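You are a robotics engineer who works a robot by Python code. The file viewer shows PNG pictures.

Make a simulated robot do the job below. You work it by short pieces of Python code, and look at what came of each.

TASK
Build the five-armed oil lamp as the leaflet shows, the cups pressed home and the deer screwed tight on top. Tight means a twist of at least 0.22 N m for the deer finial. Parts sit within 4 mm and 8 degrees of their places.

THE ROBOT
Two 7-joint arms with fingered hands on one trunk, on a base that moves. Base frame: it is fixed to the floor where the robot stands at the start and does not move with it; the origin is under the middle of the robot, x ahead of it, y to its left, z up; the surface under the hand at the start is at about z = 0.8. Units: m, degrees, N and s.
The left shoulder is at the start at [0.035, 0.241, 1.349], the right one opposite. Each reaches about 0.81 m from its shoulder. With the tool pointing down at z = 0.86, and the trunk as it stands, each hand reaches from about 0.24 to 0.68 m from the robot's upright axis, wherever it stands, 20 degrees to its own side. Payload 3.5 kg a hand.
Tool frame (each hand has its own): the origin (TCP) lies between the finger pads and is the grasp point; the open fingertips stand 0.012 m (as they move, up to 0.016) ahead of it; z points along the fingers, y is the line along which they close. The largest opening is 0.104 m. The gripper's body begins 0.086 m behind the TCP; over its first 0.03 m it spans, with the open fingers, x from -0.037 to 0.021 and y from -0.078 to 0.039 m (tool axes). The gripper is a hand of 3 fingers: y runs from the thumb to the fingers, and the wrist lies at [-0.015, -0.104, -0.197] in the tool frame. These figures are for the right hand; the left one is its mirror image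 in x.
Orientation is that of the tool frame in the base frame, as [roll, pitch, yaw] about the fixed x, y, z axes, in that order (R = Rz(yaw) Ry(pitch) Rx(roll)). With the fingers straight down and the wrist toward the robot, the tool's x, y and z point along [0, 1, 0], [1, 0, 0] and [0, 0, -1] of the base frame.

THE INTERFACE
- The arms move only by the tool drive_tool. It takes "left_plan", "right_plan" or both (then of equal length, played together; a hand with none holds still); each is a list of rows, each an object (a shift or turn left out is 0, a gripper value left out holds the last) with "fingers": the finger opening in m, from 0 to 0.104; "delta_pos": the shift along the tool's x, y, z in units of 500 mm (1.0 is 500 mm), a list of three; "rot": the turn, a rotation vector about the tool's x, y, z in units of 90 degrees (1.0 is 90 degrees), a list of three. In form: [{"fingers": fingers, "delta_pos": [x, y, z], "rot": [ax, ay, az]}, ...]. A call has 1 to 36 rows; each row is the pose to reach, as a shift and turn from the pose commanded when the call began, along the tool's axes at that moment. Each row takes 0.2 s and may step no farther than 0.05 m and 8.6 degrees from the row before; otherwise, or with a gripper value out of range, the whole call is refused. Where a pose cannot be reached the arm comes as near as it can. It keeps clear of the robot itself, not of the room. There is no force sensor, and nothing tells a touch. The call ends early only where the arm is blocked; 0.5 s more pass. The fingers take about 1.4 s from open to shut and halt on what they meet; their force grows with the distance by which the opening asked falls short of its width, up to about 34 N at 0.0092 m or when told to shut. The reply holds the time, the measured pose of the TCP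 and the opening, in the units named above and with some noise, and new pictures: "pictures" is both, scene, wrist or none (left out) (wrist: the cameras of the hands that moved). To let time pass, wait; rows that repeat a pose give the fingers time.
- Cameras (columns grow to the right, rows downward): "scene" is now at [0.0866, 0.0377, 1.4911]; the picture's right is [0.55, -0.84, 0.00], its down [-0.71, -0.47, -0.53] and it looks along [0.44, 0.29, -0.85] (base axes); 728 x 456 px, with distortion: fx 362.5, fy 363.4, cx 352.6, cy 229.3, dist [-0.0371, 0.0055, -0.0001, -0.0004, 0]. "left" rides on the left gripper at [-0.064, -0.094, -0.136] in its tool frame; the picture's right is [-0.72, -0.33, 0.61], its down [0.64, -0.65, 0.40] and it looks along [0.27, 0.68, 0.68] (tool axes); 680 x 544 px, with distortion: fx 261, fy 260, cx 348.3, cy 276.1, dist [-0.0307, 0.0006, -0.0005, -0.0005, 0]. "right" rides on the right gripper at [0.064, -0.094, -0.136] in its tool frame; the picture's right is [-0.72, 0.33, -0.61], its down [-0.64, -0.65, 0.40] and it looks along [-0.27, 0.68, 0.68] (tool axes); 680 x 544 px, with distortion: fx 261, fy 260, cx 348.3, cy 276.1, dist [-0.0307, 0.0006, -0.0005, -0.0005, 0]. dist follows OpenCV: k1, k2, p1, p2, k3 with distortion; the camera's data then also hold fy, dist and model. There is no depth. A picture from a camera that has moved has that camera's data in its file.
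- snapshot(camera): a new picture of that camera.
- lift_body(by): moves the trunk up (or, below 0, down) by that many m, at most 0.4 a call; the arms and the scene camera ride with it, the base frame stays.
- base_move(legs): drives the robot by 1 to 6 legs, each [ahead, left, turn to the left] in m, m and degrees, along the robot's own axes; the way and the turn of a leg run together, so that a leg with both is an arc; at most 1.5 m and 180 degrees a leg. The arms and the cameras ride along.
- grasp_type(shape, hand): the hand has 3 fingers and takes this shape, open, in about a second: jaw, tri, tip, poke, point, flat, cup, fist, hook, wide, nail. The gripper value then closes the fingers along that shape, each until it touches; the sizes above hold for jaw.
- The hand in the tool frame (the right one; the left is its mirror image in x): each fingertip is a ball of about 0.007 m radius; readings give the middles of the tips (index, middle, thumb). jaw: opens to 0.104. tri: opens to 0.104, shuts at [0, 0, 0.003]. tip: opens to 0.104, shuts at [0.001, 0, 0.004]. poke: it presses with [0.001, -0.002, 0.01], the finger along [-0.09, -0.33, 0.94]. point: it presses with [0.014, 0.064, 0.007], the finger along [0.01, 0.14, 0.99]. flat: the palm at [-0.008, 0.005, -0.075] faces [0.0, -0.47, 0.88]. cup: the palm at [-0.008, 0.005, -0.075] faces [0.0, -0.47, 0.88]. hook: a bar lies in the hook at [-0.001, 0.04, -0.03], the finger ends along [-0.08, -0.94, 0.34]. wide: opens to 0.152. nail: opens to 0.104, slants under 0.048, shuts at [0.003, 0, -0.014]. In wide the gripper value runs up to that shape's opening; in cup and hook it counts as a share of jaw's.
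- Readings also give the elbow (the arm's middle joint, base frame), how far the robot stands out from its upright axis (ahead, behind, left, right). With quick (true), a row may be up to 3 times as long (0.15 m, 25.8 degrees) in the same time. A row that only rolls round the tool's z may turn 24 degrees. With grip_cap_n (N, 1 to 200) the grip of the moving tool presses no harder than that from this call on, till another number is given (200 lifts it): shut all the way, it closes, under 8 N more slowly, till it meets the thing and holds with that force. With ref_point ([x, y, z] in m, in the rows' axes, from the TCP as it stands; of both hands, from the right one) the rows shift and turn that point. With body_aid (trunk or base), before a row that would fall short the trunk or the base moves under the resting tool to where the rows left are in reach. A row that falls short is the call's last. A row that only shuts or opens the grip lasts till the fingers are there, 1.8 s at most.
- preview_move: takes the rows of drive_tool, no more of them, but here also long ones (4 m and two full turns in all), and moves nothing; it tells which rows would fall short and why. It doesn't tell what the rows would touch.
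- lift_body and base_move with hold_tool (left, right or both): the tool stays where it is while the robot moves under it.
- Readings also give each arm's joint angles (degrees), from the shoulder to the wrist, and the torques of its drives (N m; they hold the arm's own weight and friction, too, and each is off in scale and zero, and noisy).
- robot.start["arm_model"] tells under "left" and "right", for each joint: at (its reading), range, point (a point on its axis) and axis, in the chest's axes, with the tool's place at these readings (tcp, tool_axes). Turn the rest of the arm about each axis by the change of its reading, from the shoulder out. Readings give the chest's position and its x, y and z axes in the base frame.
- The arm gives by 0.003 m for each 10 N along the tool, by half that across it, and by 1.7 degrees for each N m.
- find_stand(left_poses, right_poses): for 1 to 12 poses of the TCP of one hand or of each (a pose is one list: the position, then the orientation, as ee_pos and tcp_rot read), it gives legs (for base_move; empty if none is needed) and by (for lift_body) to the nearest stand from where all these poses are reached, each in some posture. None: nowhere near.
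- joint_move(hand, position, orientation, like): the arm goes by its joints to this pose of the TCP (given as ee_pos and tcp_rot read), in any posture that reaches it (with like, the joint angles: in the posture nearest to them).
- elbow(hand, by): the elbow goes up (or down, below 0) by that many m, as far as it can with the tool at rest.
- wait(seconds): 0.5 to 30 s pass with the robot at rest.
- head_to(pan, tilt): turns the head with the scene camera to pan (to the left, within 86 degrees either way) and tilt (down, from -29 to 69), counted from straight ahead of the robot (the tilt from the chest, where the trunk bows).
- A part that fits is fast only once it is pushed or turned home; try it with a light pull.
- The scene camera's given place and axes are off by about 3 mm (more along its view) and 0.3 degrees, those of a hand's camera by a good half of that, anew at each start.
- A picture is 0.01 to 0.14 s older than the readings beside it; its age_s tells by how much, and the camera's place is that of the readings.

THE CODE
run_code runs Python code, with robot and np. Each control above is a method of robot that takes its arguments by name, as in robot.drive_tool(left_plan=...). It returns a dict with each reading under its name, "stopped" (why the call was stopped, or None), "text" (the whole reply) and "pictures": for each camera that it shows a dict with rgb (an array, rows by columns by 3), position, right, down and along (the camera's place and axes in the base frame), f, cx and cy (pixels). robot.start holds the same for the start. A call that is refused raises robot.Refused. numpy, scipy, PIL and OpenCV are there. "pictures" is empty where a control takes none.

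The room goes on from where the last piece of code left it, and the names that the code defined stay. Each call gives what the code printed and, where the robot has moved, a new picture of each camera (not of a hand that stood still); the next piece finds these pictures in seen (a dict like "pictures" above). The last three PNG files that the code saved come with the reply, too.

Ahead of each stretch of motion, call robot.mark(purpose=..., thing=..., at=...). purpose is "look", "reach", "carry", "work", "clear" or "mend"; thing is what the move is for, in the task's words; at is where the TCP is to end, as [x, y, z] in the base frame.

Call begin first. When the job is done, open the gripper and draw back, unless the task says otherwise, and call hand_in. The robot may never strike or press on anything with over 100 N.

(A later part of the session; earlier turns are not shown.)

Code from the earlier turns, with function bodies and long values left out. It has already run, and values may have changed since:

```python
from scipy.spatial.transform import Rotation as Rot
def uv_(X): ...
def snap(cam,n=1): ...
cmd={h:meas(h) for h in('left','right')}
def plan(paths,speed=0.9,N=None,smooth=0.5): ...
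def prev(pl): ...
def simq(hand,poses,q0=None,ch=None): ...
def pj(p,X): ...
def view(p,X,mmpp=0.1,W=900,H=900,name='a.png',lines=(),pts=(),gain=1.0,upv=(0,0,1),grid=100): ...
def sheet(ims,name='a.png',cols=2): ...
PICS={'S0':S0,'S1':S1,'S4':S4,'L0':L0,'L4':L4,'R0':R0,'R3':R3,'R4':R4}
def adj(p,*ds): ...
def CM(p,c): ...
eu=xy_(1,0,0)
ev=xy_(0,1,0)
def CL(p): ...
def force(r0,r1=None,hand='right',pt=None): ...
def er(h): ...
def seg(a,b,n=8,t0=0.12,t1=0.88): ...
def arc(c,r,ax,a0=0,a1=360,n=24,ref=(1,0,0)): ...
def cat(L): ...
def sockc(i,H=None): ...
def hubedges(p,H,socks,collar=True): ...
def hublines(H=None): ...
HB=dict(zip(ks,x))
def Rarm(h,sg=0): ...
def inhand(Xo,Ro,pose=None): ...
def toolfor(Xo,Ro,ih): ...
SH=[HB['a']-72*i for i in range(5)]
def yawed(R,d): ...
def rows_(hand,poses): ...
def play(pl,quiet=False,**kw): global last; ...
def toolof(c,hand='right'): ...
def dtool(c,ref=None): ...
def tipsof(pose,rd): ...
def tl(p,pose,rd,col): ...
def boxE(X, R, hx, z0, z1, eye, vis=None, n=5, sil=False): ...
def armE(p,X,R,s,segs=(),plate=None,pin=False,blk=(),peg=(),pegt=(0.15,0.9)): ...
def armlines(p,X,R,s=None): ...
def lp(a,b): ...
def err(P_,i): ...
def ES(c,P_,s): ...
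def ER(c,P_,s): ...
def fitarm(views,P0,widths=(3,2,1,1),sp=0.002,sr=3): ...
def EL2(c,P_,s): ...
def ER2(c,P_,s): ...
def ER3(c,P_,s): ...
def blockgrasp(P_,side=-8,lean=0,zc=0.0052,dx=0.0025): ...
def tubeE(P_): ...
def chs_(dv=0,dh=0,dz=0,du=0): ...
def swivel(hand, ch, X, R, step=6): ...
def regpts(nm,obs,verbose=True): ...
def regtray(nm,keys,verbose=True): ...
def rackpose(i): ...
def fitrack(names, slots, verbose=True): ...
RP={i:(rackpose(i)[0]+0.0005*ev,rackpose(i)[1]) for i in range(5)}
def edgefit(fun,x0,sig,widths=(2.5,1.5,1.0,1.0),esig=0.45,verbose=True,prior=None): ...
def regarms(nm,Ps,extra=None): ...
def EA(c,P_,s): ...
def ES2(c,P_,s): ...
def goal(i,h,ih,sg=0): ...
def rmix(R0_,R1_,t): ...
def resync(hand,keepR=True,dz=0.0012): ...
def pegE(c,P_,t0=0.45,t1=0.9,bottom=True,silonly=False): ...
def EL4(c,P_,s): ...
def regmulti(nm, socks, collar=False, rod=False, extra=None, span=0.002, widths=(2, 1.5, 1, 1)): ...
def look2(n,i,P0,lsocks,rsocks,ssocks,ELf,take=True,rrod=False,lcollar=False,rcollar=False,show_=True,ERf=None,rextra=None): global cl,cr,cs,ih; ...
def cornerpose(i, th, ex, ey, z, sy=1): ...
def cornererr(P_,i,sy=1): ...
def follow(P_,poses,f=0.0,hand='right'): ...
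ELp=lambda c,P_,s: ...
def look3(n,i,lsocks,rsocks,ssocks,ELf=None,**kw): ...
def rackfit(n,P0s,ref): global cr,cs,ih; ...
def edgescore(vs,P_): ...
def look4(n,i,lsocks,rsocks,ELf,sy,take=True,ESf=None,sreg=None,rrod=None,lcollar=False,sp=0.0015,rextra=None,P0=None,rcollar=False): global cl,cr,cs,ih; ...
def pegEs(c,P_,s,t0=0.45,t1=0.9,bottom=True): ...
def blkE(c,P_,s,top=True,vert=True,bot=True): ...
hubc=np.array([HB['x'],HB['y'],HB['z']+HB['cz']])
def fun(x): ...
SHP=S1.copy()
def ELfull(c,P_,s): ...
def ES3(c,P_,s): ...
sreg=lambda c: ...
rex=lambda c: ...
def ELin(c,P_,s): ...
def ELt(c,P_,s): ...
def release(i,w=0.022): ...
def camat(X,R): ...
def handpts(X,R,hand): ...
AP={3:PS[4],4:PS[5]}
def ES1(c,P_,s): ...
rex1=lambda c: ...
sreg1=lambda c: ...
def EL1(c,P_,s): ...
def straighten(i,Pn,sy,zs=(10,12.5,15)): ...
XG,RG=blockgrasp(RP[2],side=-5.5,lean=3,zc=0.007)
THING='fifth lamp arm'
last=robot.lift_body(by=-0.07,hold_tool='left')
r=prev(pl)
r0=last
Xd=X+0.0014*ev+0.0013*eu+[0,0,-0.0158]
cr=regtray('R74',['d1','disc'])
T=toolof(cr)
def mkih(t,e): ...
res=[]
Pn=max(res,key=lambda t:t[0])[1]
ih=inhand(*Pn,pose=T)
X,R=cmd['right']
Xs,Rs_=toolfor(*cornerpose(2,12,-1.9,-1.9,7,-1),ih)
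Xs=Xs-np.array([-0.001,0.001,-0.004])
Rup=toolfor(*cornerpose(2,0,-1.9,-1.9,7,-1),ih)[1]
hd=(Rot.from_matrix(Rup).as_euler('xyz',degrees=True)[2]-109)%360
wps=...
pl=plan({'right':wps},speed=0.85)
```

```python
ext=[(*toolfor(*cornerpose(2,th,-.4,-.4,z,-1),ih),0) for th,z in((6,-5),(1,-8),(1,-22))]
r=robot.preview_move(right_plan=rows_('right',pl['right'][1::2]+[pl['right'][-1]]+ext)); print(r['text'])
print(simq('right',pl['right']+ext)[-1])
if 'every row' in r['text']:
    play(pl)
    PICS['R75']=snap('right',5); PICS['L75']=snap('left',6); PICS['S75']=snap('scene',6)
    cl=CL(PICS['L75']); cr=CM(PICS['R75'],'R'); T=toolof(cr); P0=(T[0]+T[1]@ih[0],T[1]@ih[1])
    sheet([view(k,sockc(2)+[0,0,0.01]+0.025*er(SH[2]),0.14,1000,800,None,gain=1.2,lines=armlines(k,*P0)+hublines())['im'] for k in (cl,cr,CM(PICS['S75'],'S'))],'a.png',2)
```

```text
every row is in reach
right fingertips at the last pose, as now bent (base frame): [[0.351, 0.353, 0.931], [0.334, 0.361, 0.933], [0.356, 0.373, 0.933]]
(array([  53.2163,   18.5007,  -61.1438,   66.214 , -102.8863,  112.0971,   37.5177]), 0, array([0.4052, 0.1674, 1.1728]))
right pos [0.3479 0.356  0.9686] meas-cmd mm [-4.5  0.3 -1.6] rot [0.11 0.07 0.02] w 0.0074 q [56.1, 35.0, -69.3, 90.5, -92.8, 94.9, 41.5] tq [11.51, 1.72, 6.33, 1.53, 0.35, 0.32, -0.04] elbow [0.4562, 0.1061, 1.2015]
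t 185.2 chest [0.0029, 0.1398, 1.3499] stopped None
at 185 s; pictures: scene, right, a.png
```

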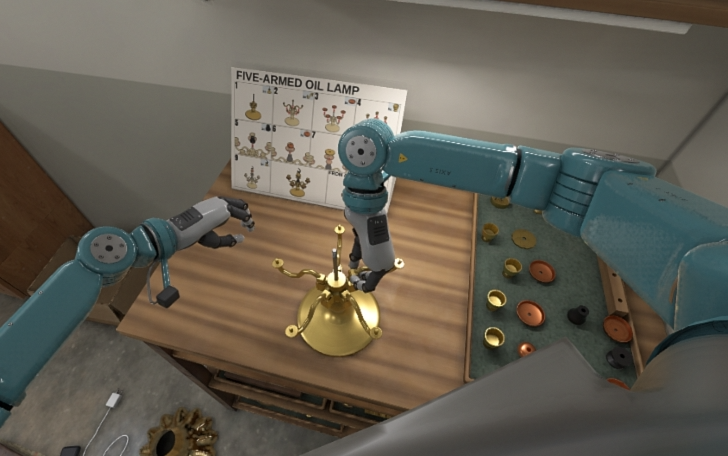

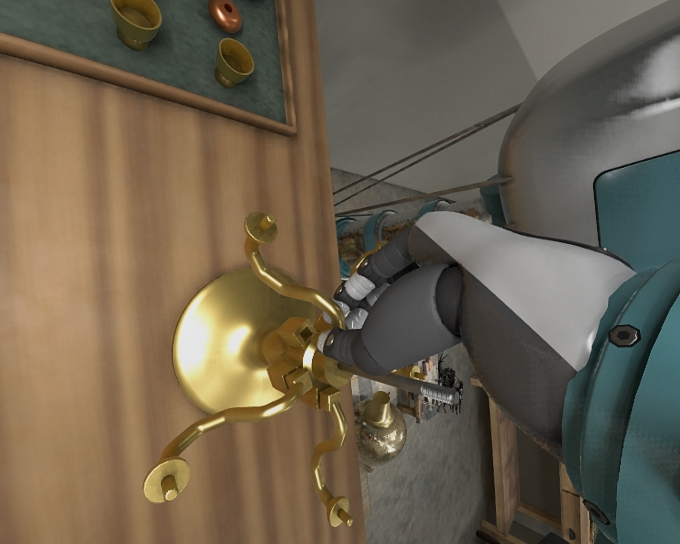

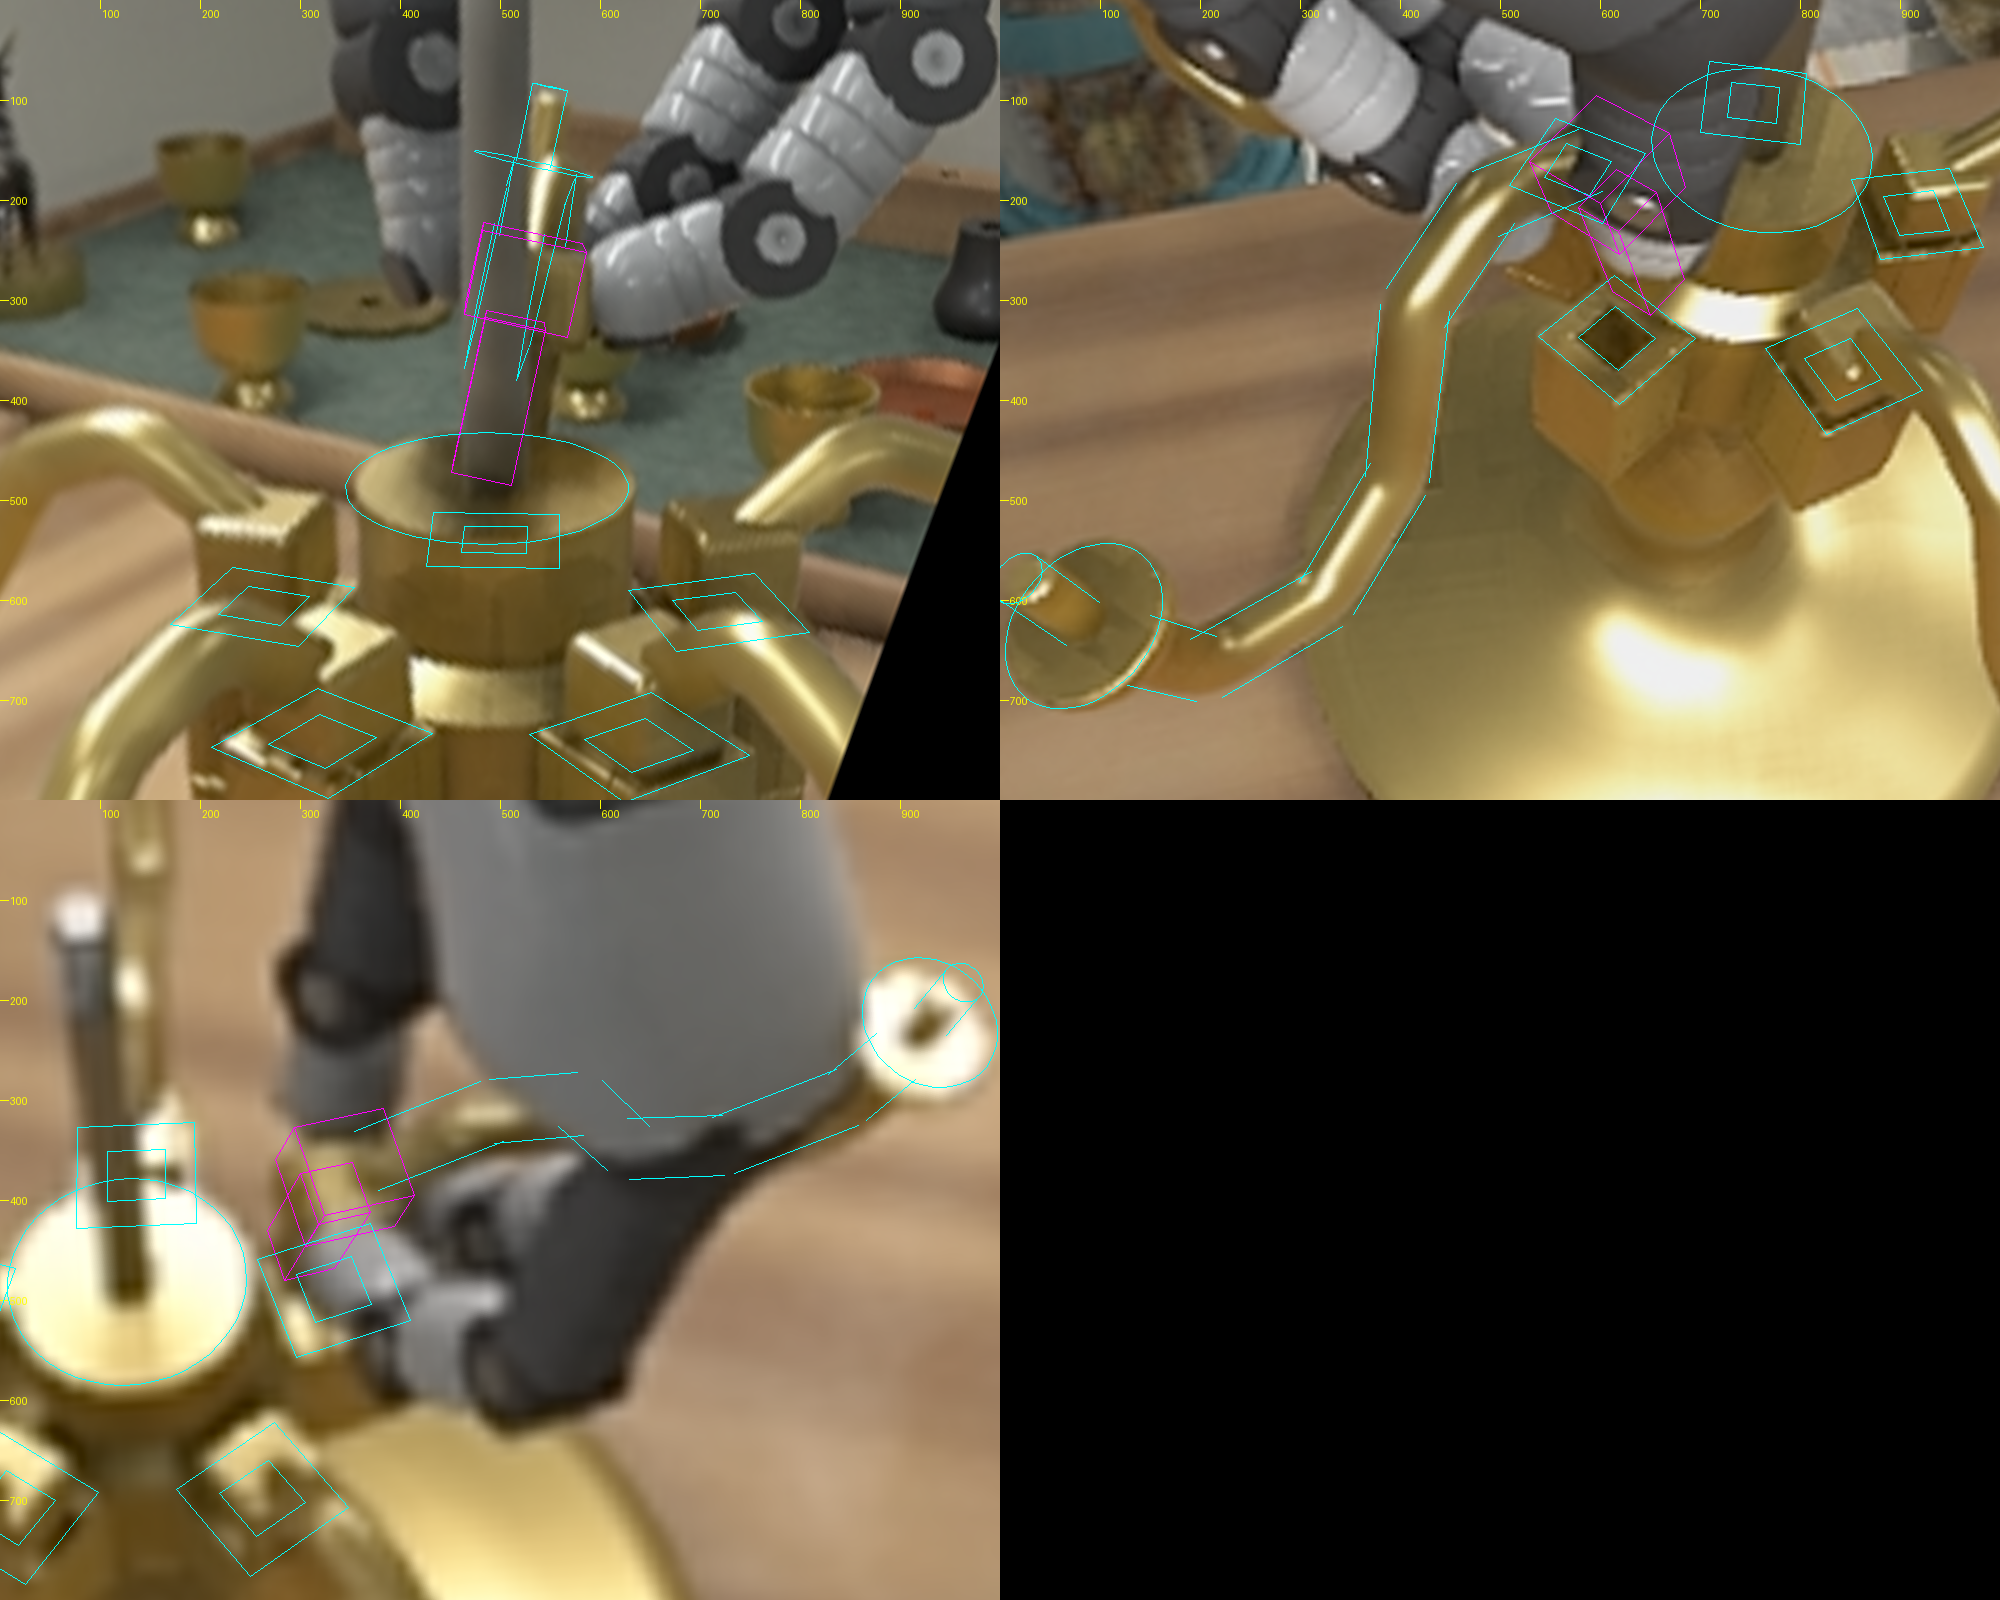

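```python
def regL(p,socks=(),collar=True,verbose=True,arms=None):
    c0_=CL(p); arms=LARMS if arms is None else arms
    def fun(x):
        c=adj(c0_,x); L=[]
        if socks or collar: L.append(hubedges(c,HB,socks,collar=collar))
        for i in arms: L.append(armE(c,*AP[i],SHP,segs=[(0,0.1,0.45,(1,-1)),1,2,3,4],plate=(0,360),pin=True))
        return [(c,*cat(L))]
    d,sd=edgefit(fun,np.zeros(6),[0.0007]*3+[np.radians(0.1)]*3,widths=(3,2,1,1),verbose=verbose)
    c=adj(c0_,d); h=np.array([HB['x'],HB['y'],HB['z']]); print('L shift px',pj(c,h)-pj(c0_,h)); return c
LARMS=[0]
c1=regL(PICS['L71']); c3=regmulti('S71',(2,),collar=True,span=0.001)
AP[1]=fitarm([(c1,lambda c,P_,s:(c,*armE(c,*P_,s,segs=[(0,0.1,0.45,(1,-1)),1,2,3,4,(5,0.1,0.5,(1,-1))],plate=(0,360),pin=True))),(c3,lambda c,P_,s:(c,*armE(c,*P_,s,segs=[1,2],plate=(0,360))))],(sockc(1)+[0,0,0.0006],Rarm(SH[1],2.2)),sp=0.0004); err(AP[1],1)
LARMS=[0,1]
def EL2_(c,P_,s):
    L=[armE(c,*P_,s,pin=True)]
    for key,vb,vc,a,b in boxE(*P_,s[22],0,s[23],c['position']):
        if key==(2,0,0): L.append(seg(a,b,6,0.1,0.8))
    for key,vb,vc,a,b in boxE(*P_,s[20],-s[21],0,c['position']):
        if key==(2,0,0): L.append(seg(b,a,10,0.1,0.55))
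    return (c,*cat(L))
def ES2_(c,P_,s): return (c,*armE(c,*P_,s,plate=(-130,130)))
rex2=lambda c:tubeE(AP[1])(c)+tubeE(AP[0])(c)+[arc(hubc,HB['cr'],[0,0,1],30,120,10)]
sreg2=lambda c:[arc(hubc,HB['cr'],[0,0,1],90,360,20)]+tubeE(AP[0])(c)+tubeE(AP[4])(c)
Pn=look4(75,2,(),(2,),EL2_,-1,take=False,rextra=rex2,ESf=ES2_,sreg=sreg2,sp=0.0008,lcollar=True)
```

```text
edge rms px 0.34 used ['115/122'] max prior dev 0.7
L shift px [ 0.6985 -0.7259]
edge rms px 0.17 used ['61/64'] max prior dev 0.4
S71 [-0.1 -0.3  0.5] [ 0.02 -0.01  0.01]
edge rms px 0.27 used ['93/104', '44/44'] max prior dev 1.3
peg tip rel. socket mm (out,left,up) [ -0.87  -0.26 -19.  ] tilt deg [-0.2  1.9  0.1]
edge rms px 0.31 used ['194/214'] max prior dev 0.7
L shift px [ 1.1353 -1.1825]
edge rms px 0.24 used ['137/180'] max prior dev 2.3
R75 [0.1 2.2 2.3] [ 0.27 -0.18  0.07]
tool seen-cmd (array([-4.3,  3.6, -3.7]), array([-0.07, -0.18,  0.29]))
edge rms px 0.23 used ['143/156'] max prior dev 0.5
S75 [-0.7 -0.4 -0.3] [0.02 0.03 0.03]
edge rms px 0.26 used ['21/28', '75/92', '20/20'] max prior dev 1.2
peg tip rel. socket mm (out,left,up) [-6.17 -0.26  9.55] tilt deg [10.2 12.   0.9]
low corner rel. hole corner [-6.62 -0.29  8.09]
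in hand [-5.6  0.6 10.8] [178.8   5.2   9. ]
at 185 s; pictures: a.png
```

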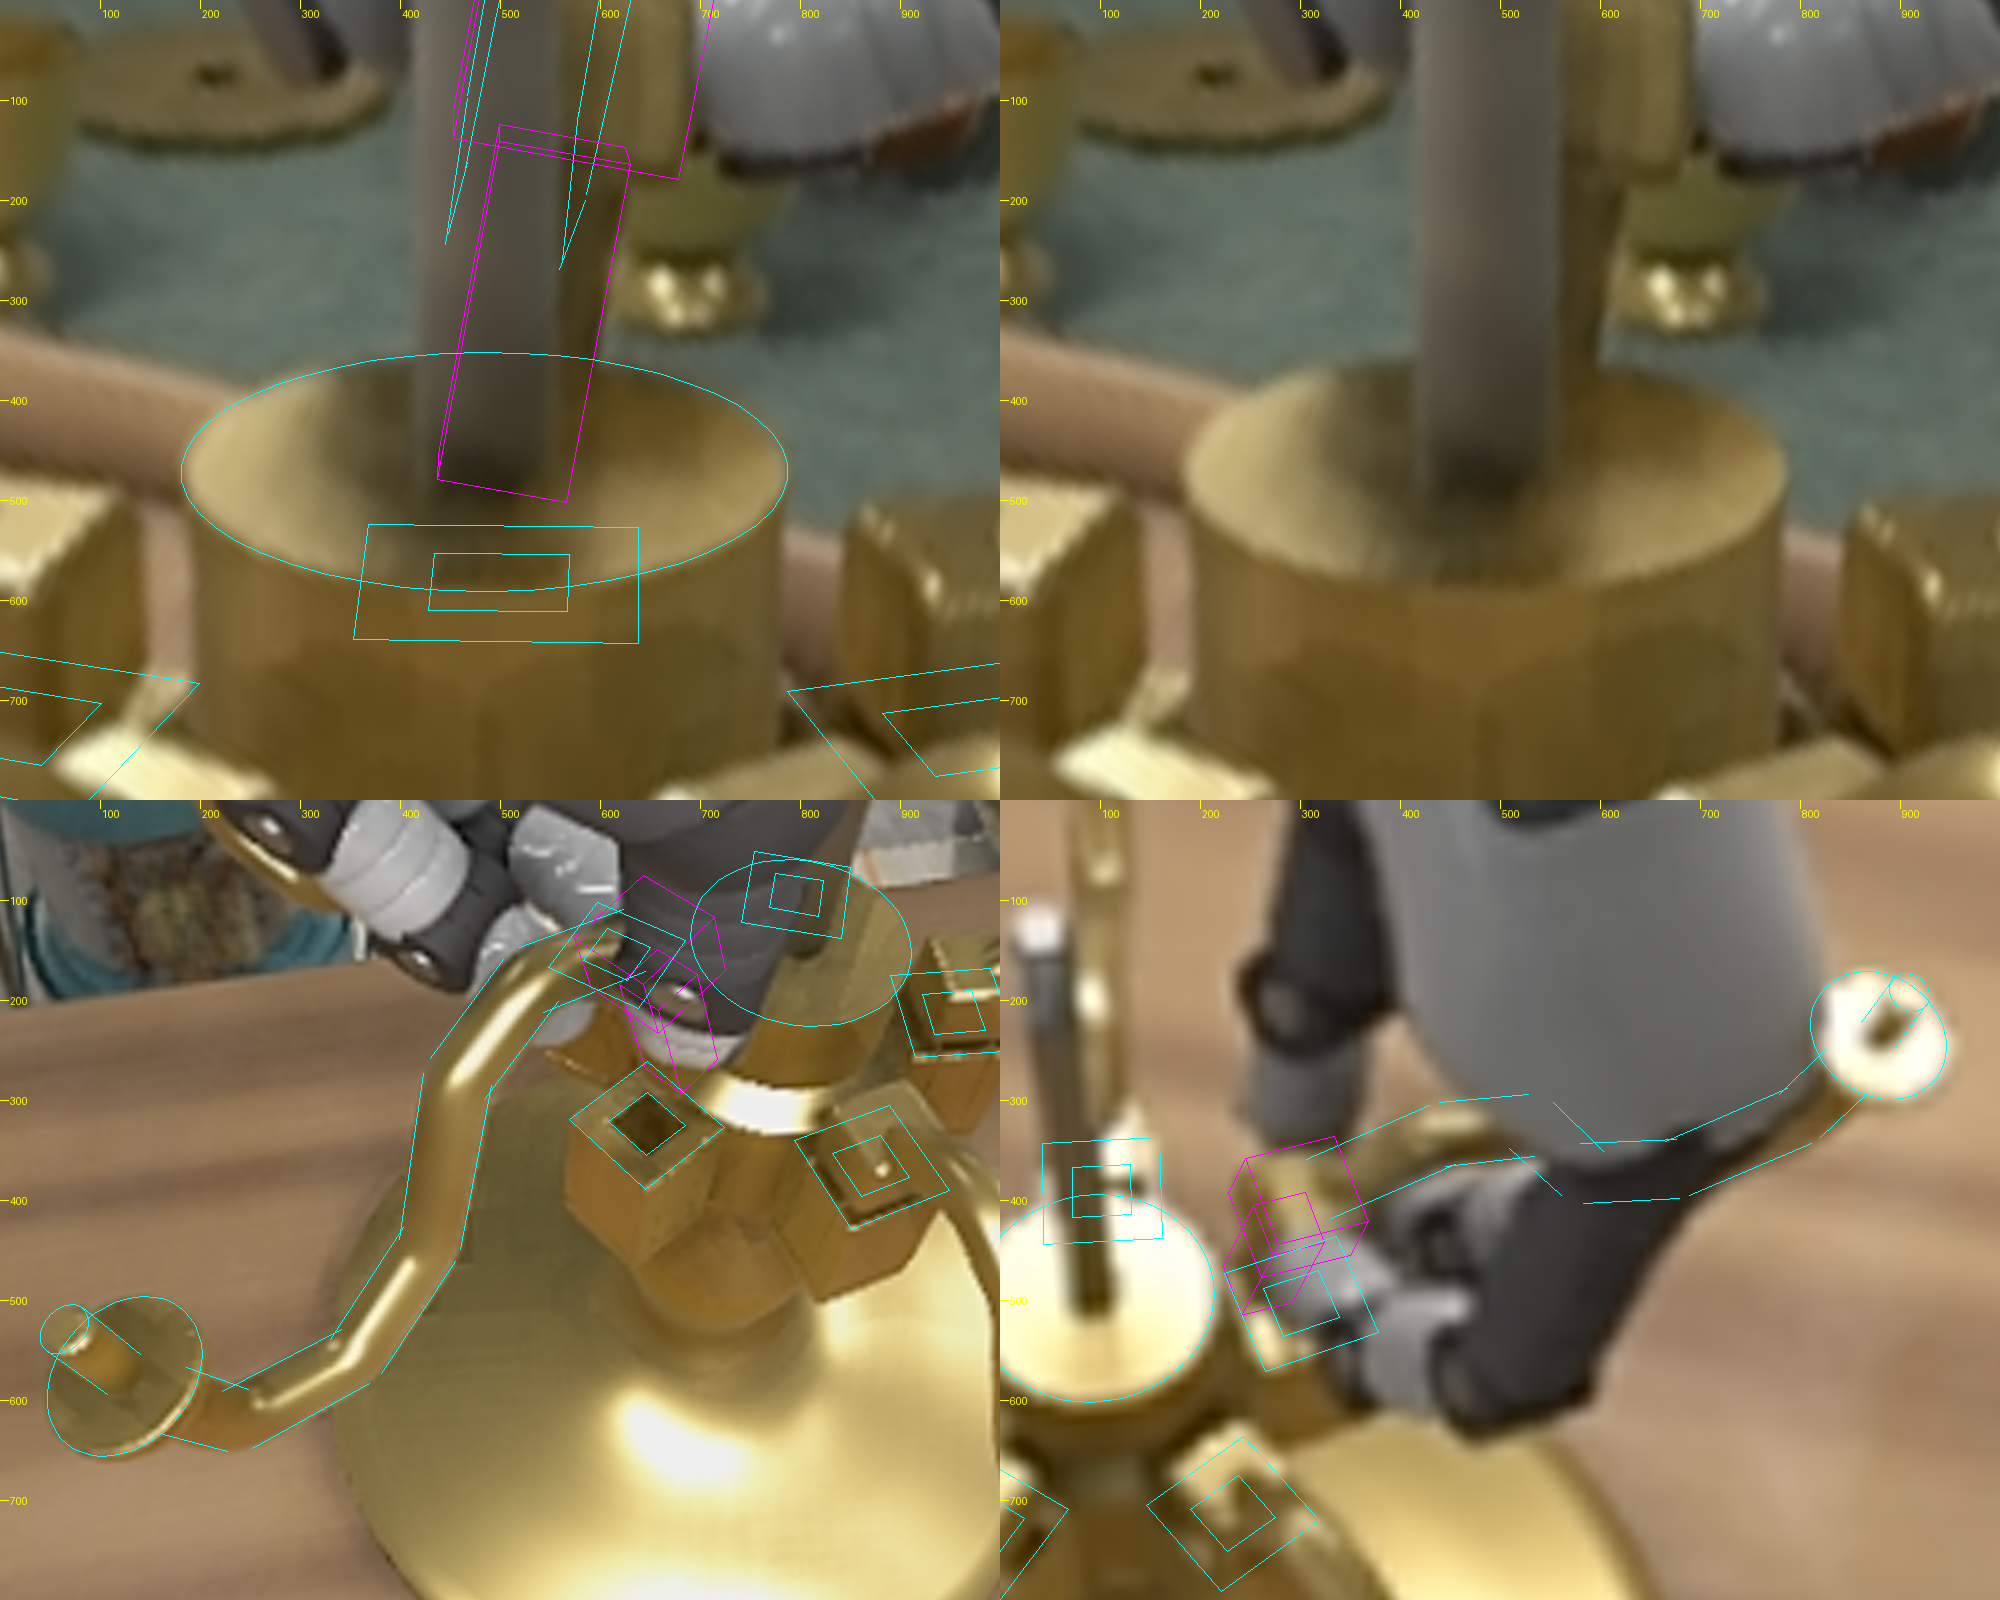

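```python
pl=follow(Pn,[cornerpose(2,th,ex,ey,z,-1) for th,ex,ey,z in((11.5,-5,-1.2,6),(12,-3.4,-2,3.2),(12.3,-3.0,-2.2,1.6))]); play(pl)
Pn=look4(76,2,(),(2,),EL2_,-1,rextra=rex2,ESf=ES2_,sreg=sreg2,sp=0.0008,lcollar=True)
```

```text
right pos [0.3547 0.3532 0.9626] meas-cmd mm [-0.9 -0.4 -1. ] rot [-0.02  0.02 -0.1 ] w 0.0074 q [55.0, 36.7, -69.1, 92.4, -94.4, 92.6, 42.1] tq [11.89, 1.96, 6.35, 1.65, 0.43, 0.41, -0.13] elbow [0.4622, 0.0971, 1.2052]
t 186.3 chest [0.0028, 0.1398, 1.3499] stopped None
edge rms px 0.31 used ['195/214'] max prior dev 0.7
L shift px [ 0.9933 -0.9887]
edge rms px 0.28 used ['131/180'] max prior dev 2.1
R76 [0.1 1.9 2. ] [ 0.25 -0.15 -0.08]
tool seen-cmd (array([-2.5,  2.9, -2.8]), array([-0.13, -0.17,  0.12]))
edge rms px 0.22 used ['145/156'] max prior dev 0.5
S76 [-0.7 -0.4 -0.5] [0.02 0.03 0.02]
edge rms px 0.31 used ['21/28', '75/92', '19/20'] max prior dev 0.2
peg tip rel. socket mm (out,left,up) [-0.51  2.16  3.9 ] tilt deg [12.1 12.1 -0.4]
low corner rel. hole corner [-1.05 -2.67  2.32]
in hand [-5.4  0.5 11. ] [178.7   5.4   9.2]
at 186 s; pictures: scene, right, a.png
```

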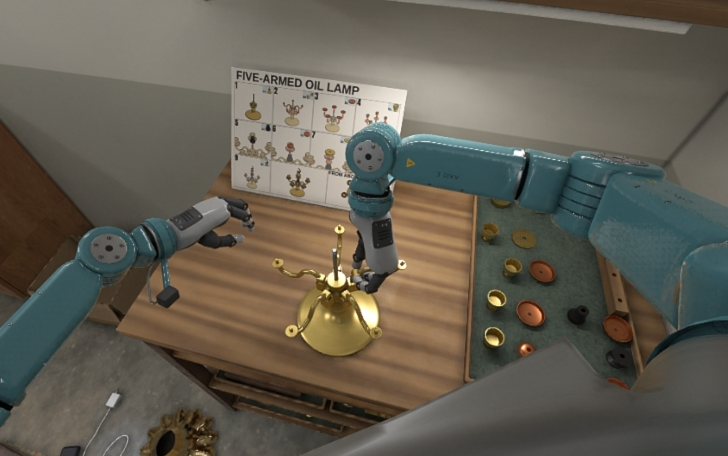

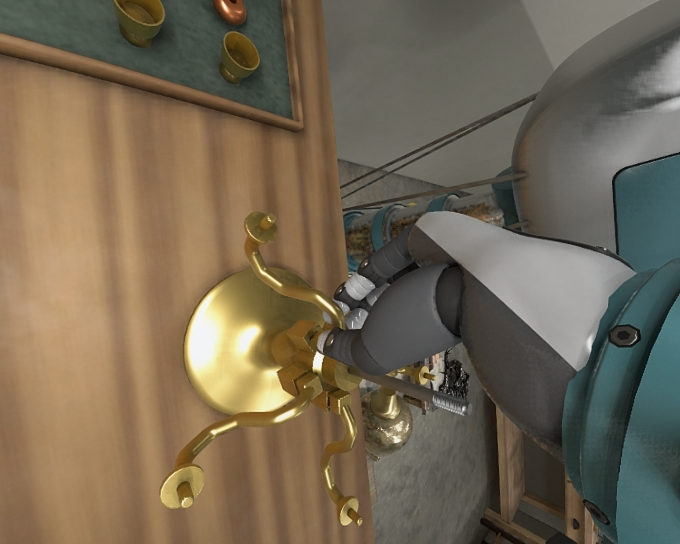

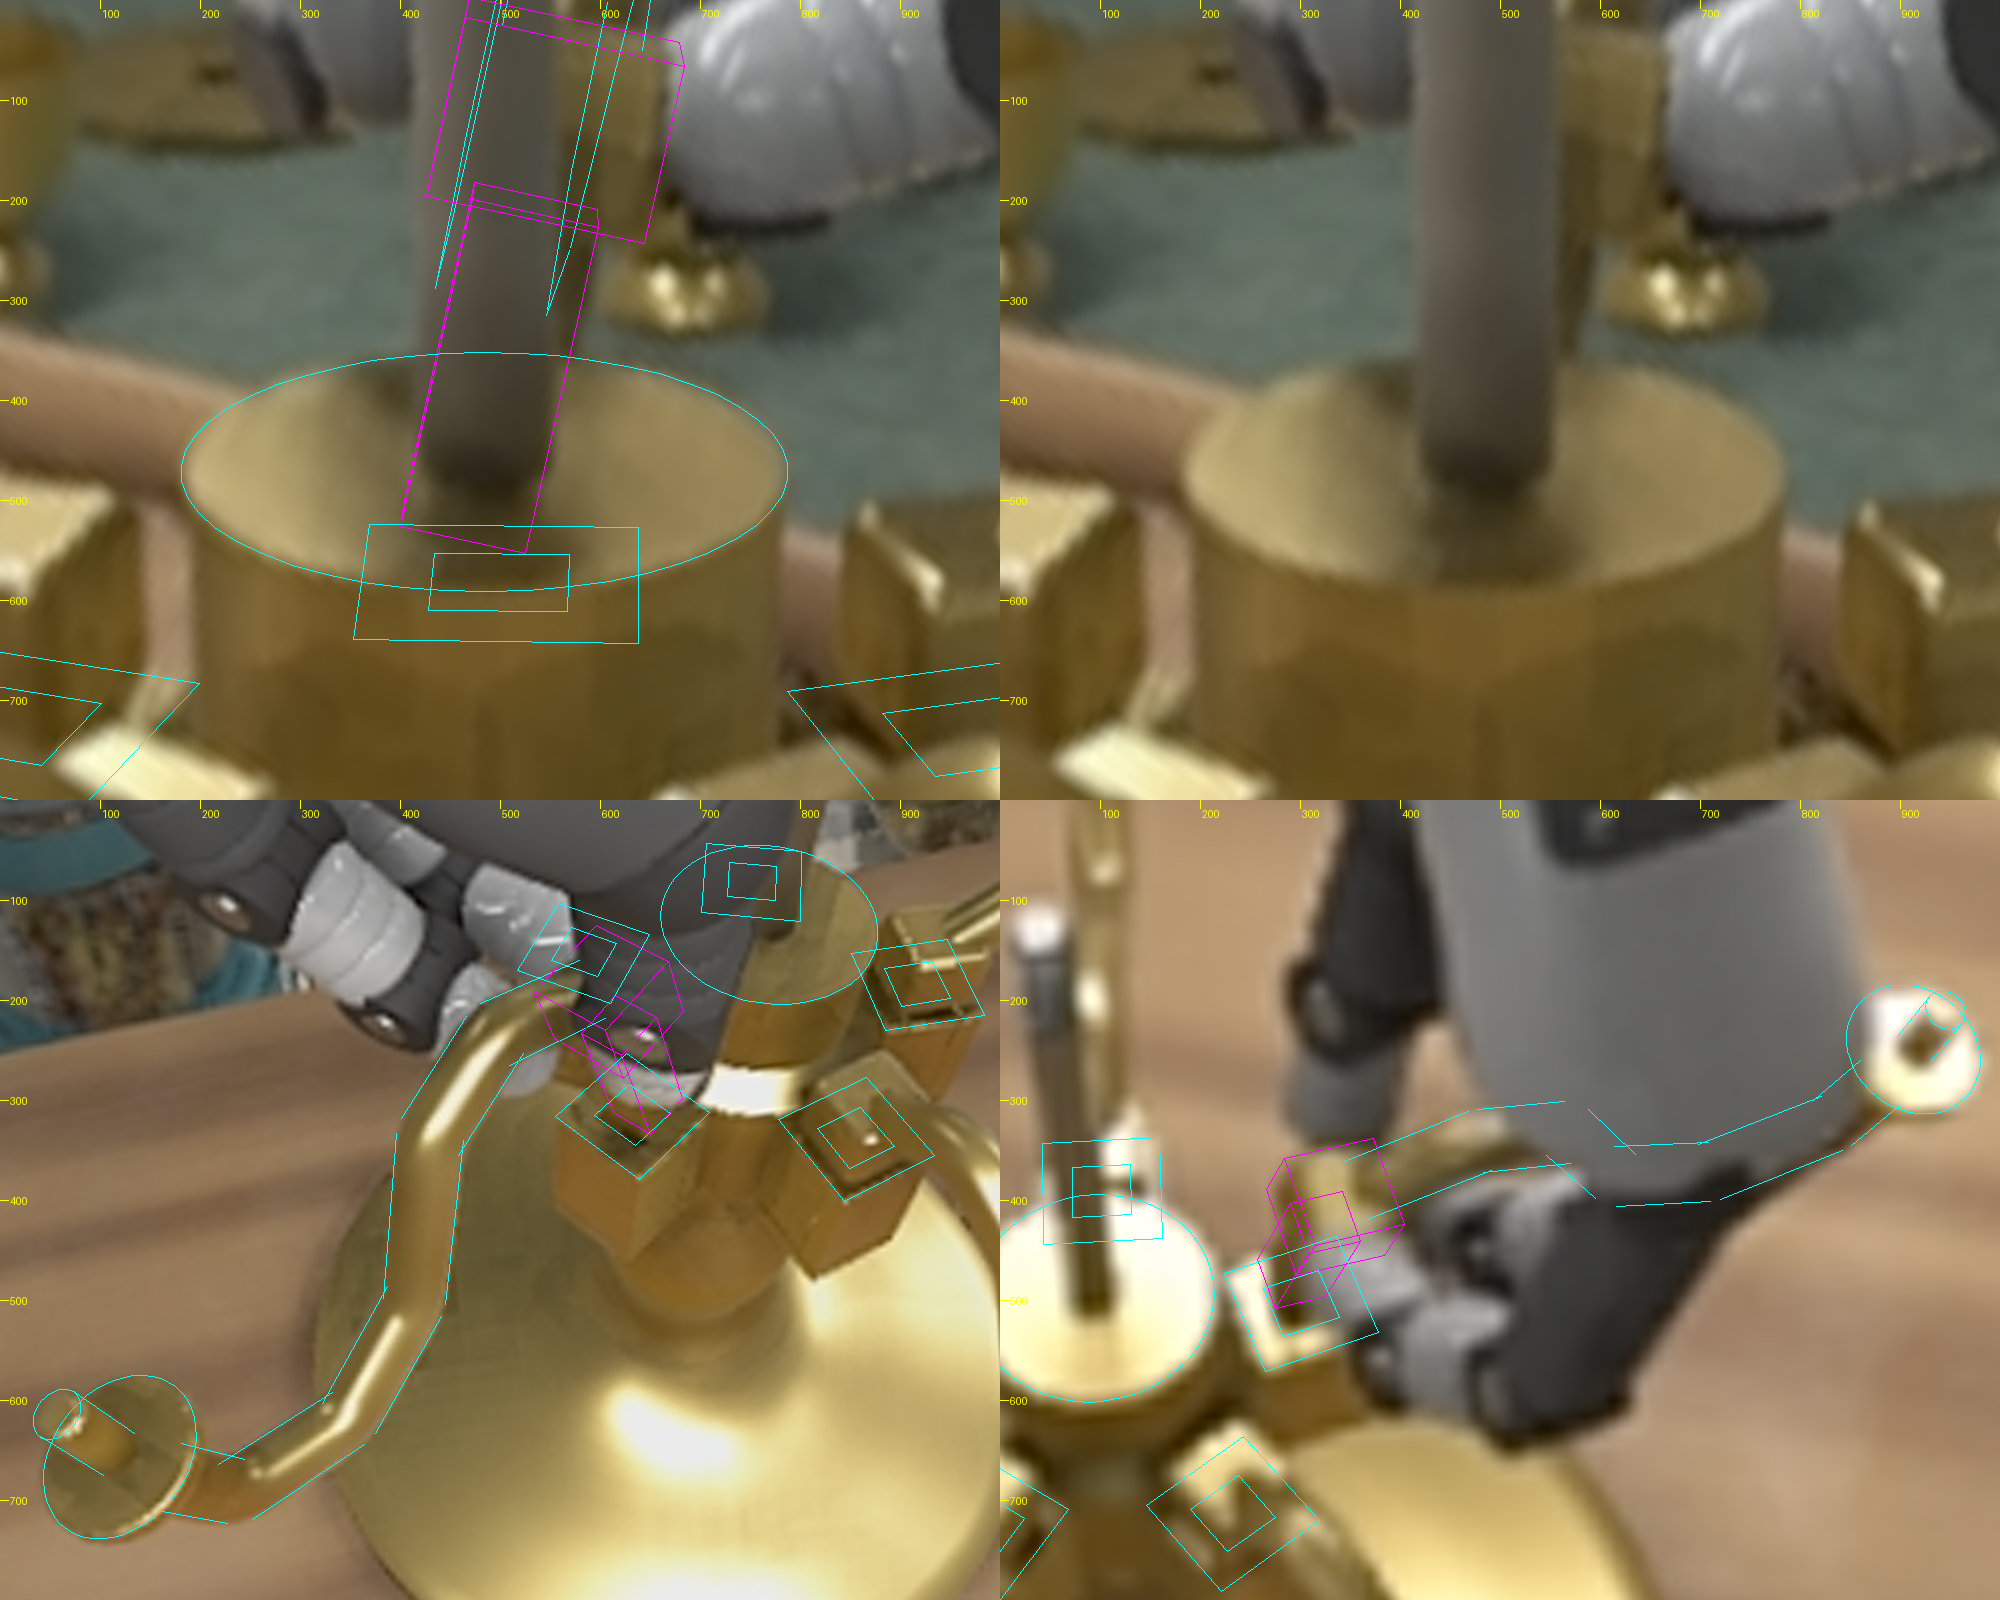

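```python
r0=last; ihfree=ih
ps=[cornerpose(2,12.2,ex,ey,z,-1) for ex,ey,z in((-2.1,-2.0,0.6),(-1.9,-1.7,-1.1),(-0.6,-0.4,-2.0),(0.4,0.5,-2.9),(0.4,0.5,-3.9))]
pl=follow(Pn,ps); play(pl); print(force(r0)[0])
Pn=look4(77,2,(),(2,),EL2_,-1,rextra=rex2,ESf=ES2_,sreg=sreg2,sp=0.0008,lcollar=True)
```

```text
right pos [0.3557 0.3522 0.9569] meas-cmd mm [ 1.1  0.8 -0.4] rot [0.1  0.12 0.09] w 0.0071 q [54.5, 36.9, -69.3, 92.1, -94.8, 92.1, 41.0] tq [9.16, 2.47, 5.0, 1.29, 0.18, 0.12, -0.15] elbow [0.4639, 0.0961, 1.2021]
t 187.5 chest [0.0027, 0.1394, 1.35] stopped None
[ 0.8945 -0.9698  6.3604]
edge rms px 0.31 used ['195/214'] max prior dev 0.6
L shift px [ 0.5818 -0.3984]
edge rms px 0.30 used ['139/180'] max prior dev 2.2
R77 [-0.3  2.1  1.6] [ 0.24 -0.26  0.08]
tool seen-cmd (array([-0.3,  3.1, -1.3]), array([-0.01, -0.21,  0.31]))
edge rms px 0.23 used ['148/156'] max prior dev 0.4
S77 [-0.6 -0.3 -0.6] [0.03 0.04 0.03]
edge rms px 0.33 used ['19/28', '76/92', '17/20'] max prior dev 1.9
peg tip rel. socket mm (out,left,up) [-0.44  2.49  1.37] tilt deg [14.9 17.1 -0.4]
low corner rel. hole corner [-1.14 -3.09 -0.71]
in hand [-6.2 -0.1  9.7] [-178.6    0.7    9.9]
at 188 s; pictures: scene, right, a.png
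```

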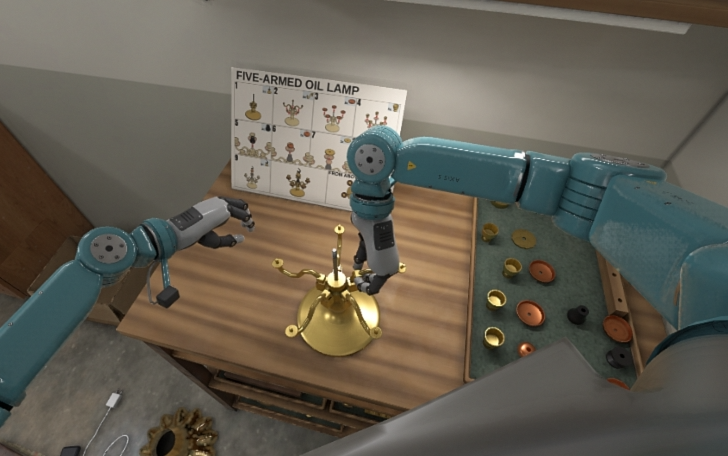

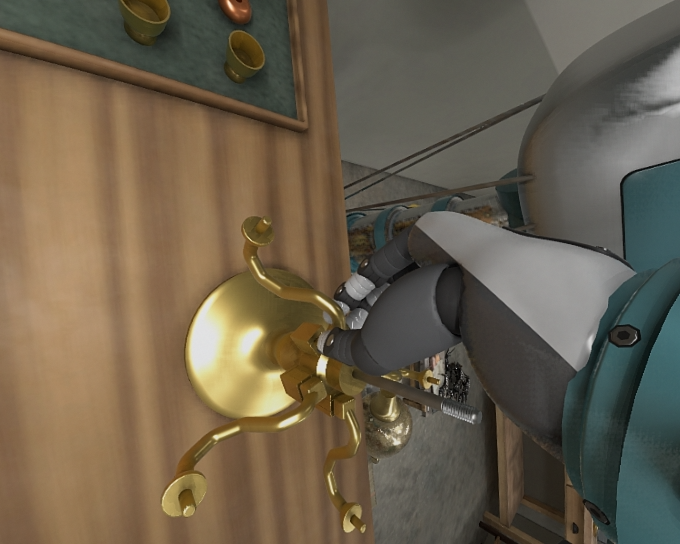

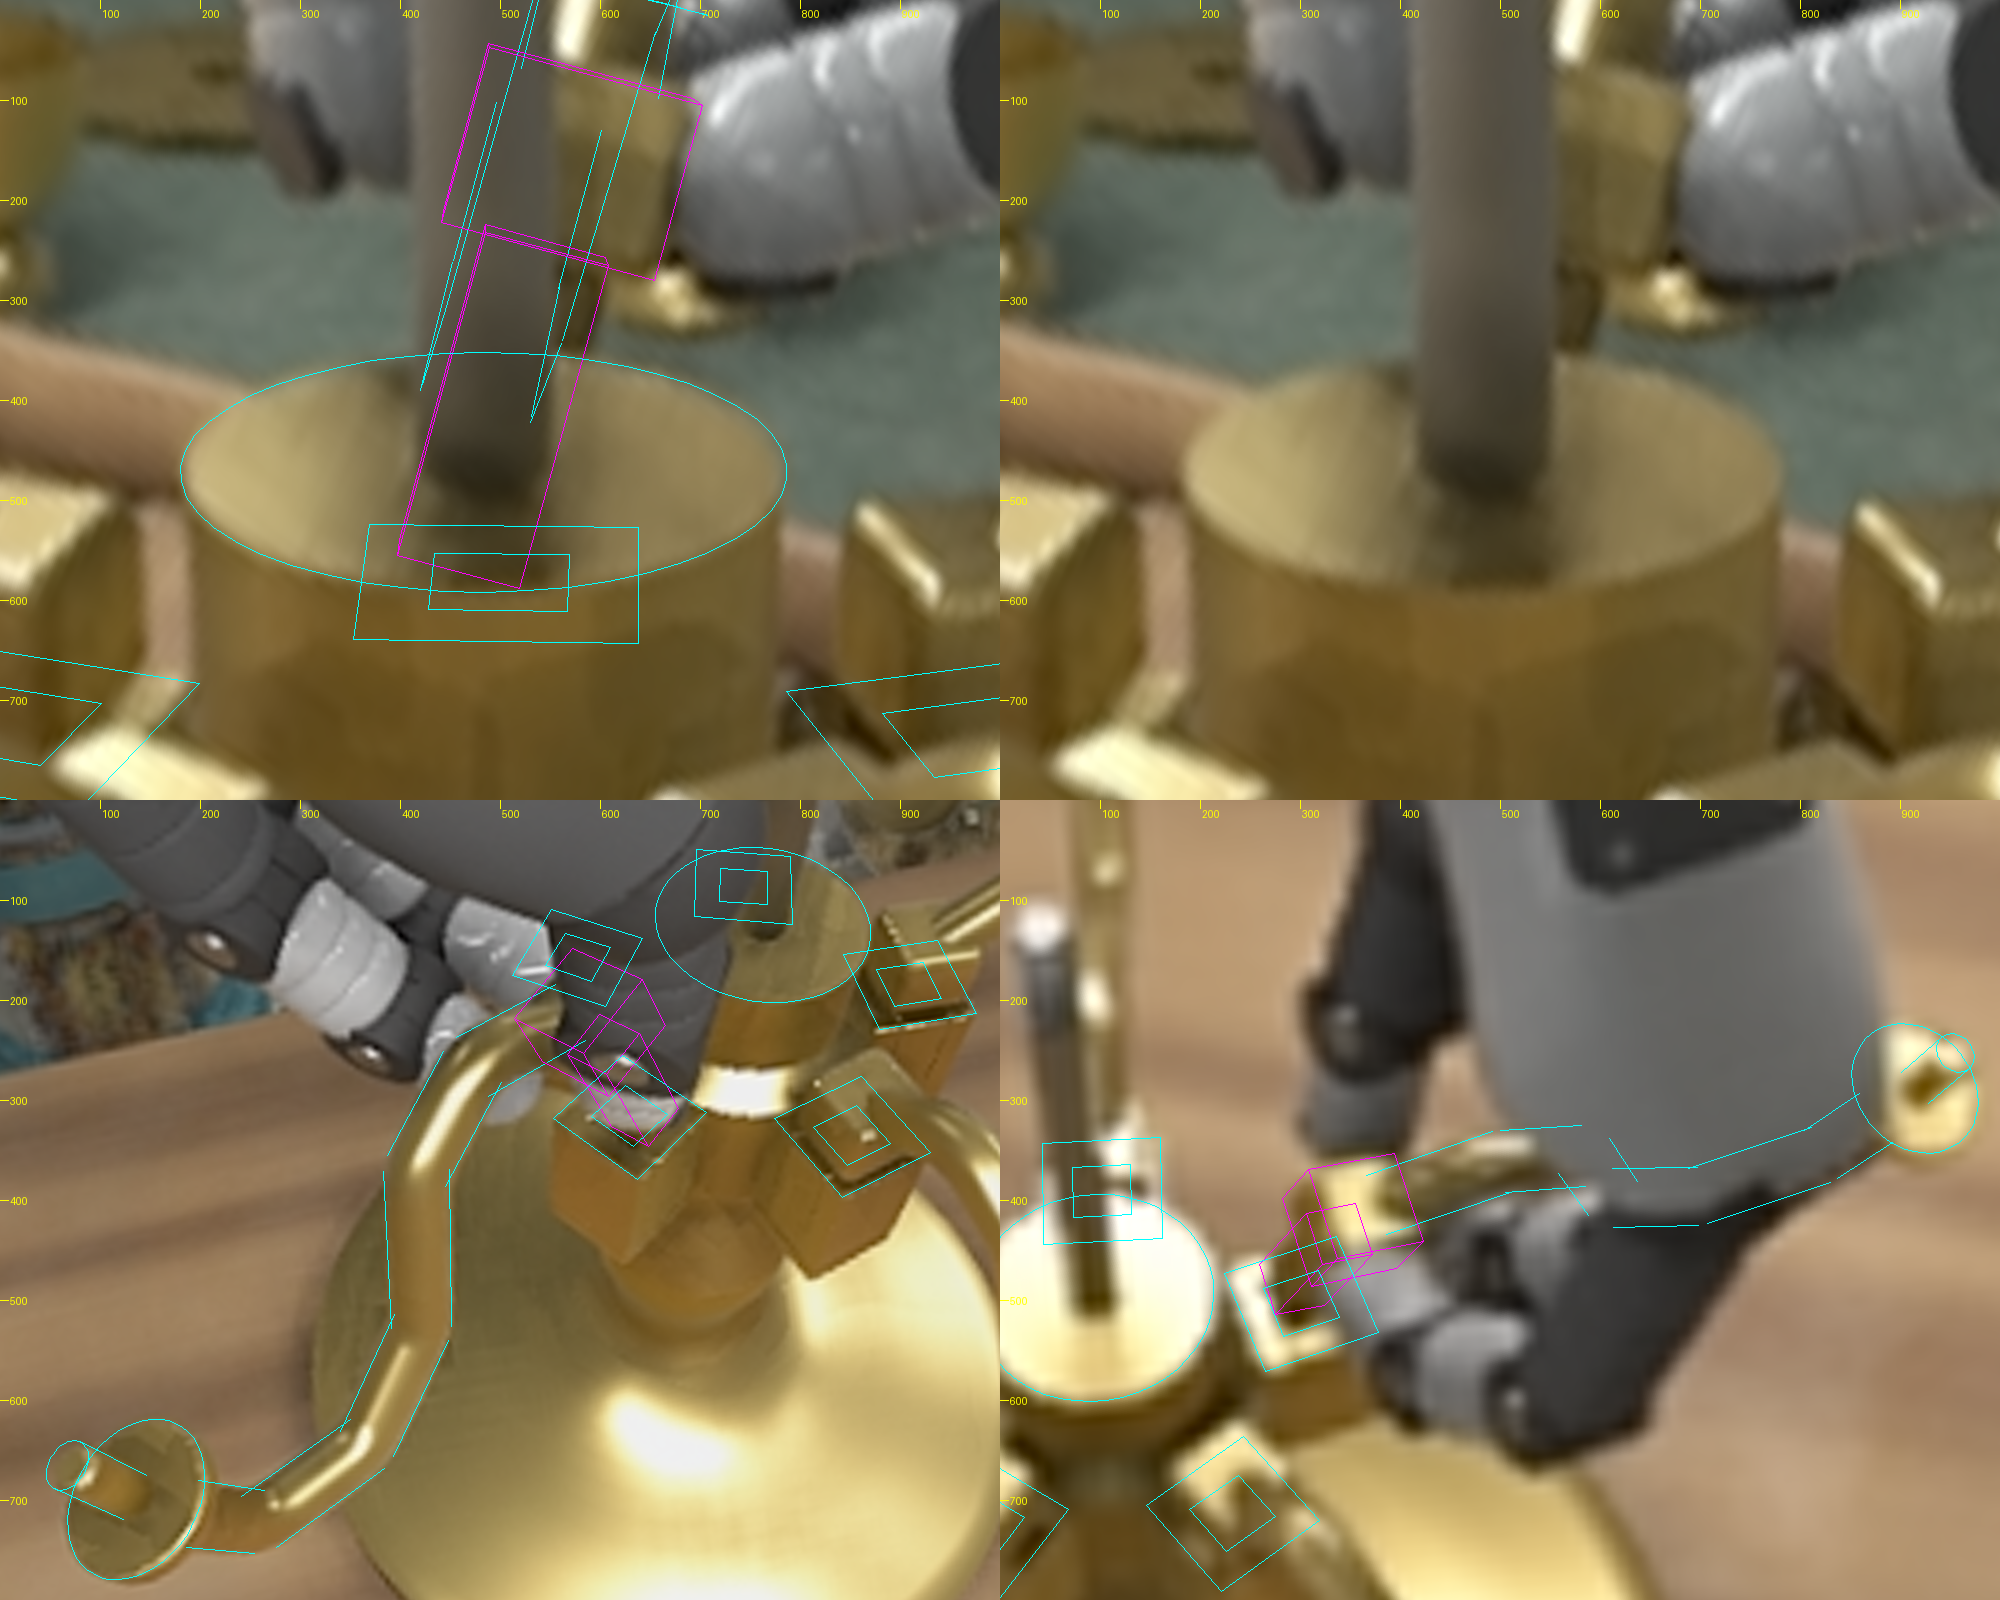

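```python
robot.mark(purpose='mend',thing=THING,at=(sockc(2)+[0,0,0.01]).tolist())
X,R=cmd['right']; Rs=Rarm(SH[2])
Xb=X+Rs@np.array([-0.0012,0.0003,0.0045])
play({'right':[(X*0.5+Xb*0.5,R,0),(Xb,R,0)]}); print(force(r0)[0])
Pn=look4(78,2,(),(2,),EL2_,-1,rextra=rex2,ESf=ES2_,sreg=sreg2,sp=0.0008,lcollar=True)
```

```text
right pos [0.3542 0.3523 0.9599] meas-cmd mm [ 0.3 -0.1 -1.9] rot [-0.12  0.12  0.05] w 0.007 q [54.8, 36.7, -69.3, 92.1, -94.6, 92.5, 41.4] tq [11.85, 1.89, 6.45, 1.82, 0.49, 0.5, -0.05] elbow [0.462, 0.0936, 1.2013]
t 188.2 chest [0.0029, 0.1399, 1.3499] stopped None
[-0.0501  0.4965 -0.6662]
edge rms px 0.31 used ['197/214'] max prior dev 0.8
L shift px [ 0.9619 -0.8914]
edge rms px 0.26 used ['132/180'] max prior dev 1.9
R78 [0.5 2.1 1.6] [ 0.23 -0.17  0.03]
tool seen-cmd (array([-0.5,  3.5, -4.1]), array([-0.25, -0.17,  0.25]))
edge rms px 0.22 used ['146/156'] max prior dev 0.5
S78 [-0.7 -0.4 -0.5] [0.02 0.04 0.03]
edge rms px 0.27 used ['19/28', '75/92', '17/20'] max prior dev 1.2
peg tip rel. socket mm (out,left,up) [-1.46  1.31  2.  ] tilt deg [11.3 15.3 -0.8]
low corner rel. hole corner [-2.11 -1.79  0.26]
in hand [-6.2  0.4 10.1] [178.1   2.4  10.6]
at 188 s; pictures: scene, a.png
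```

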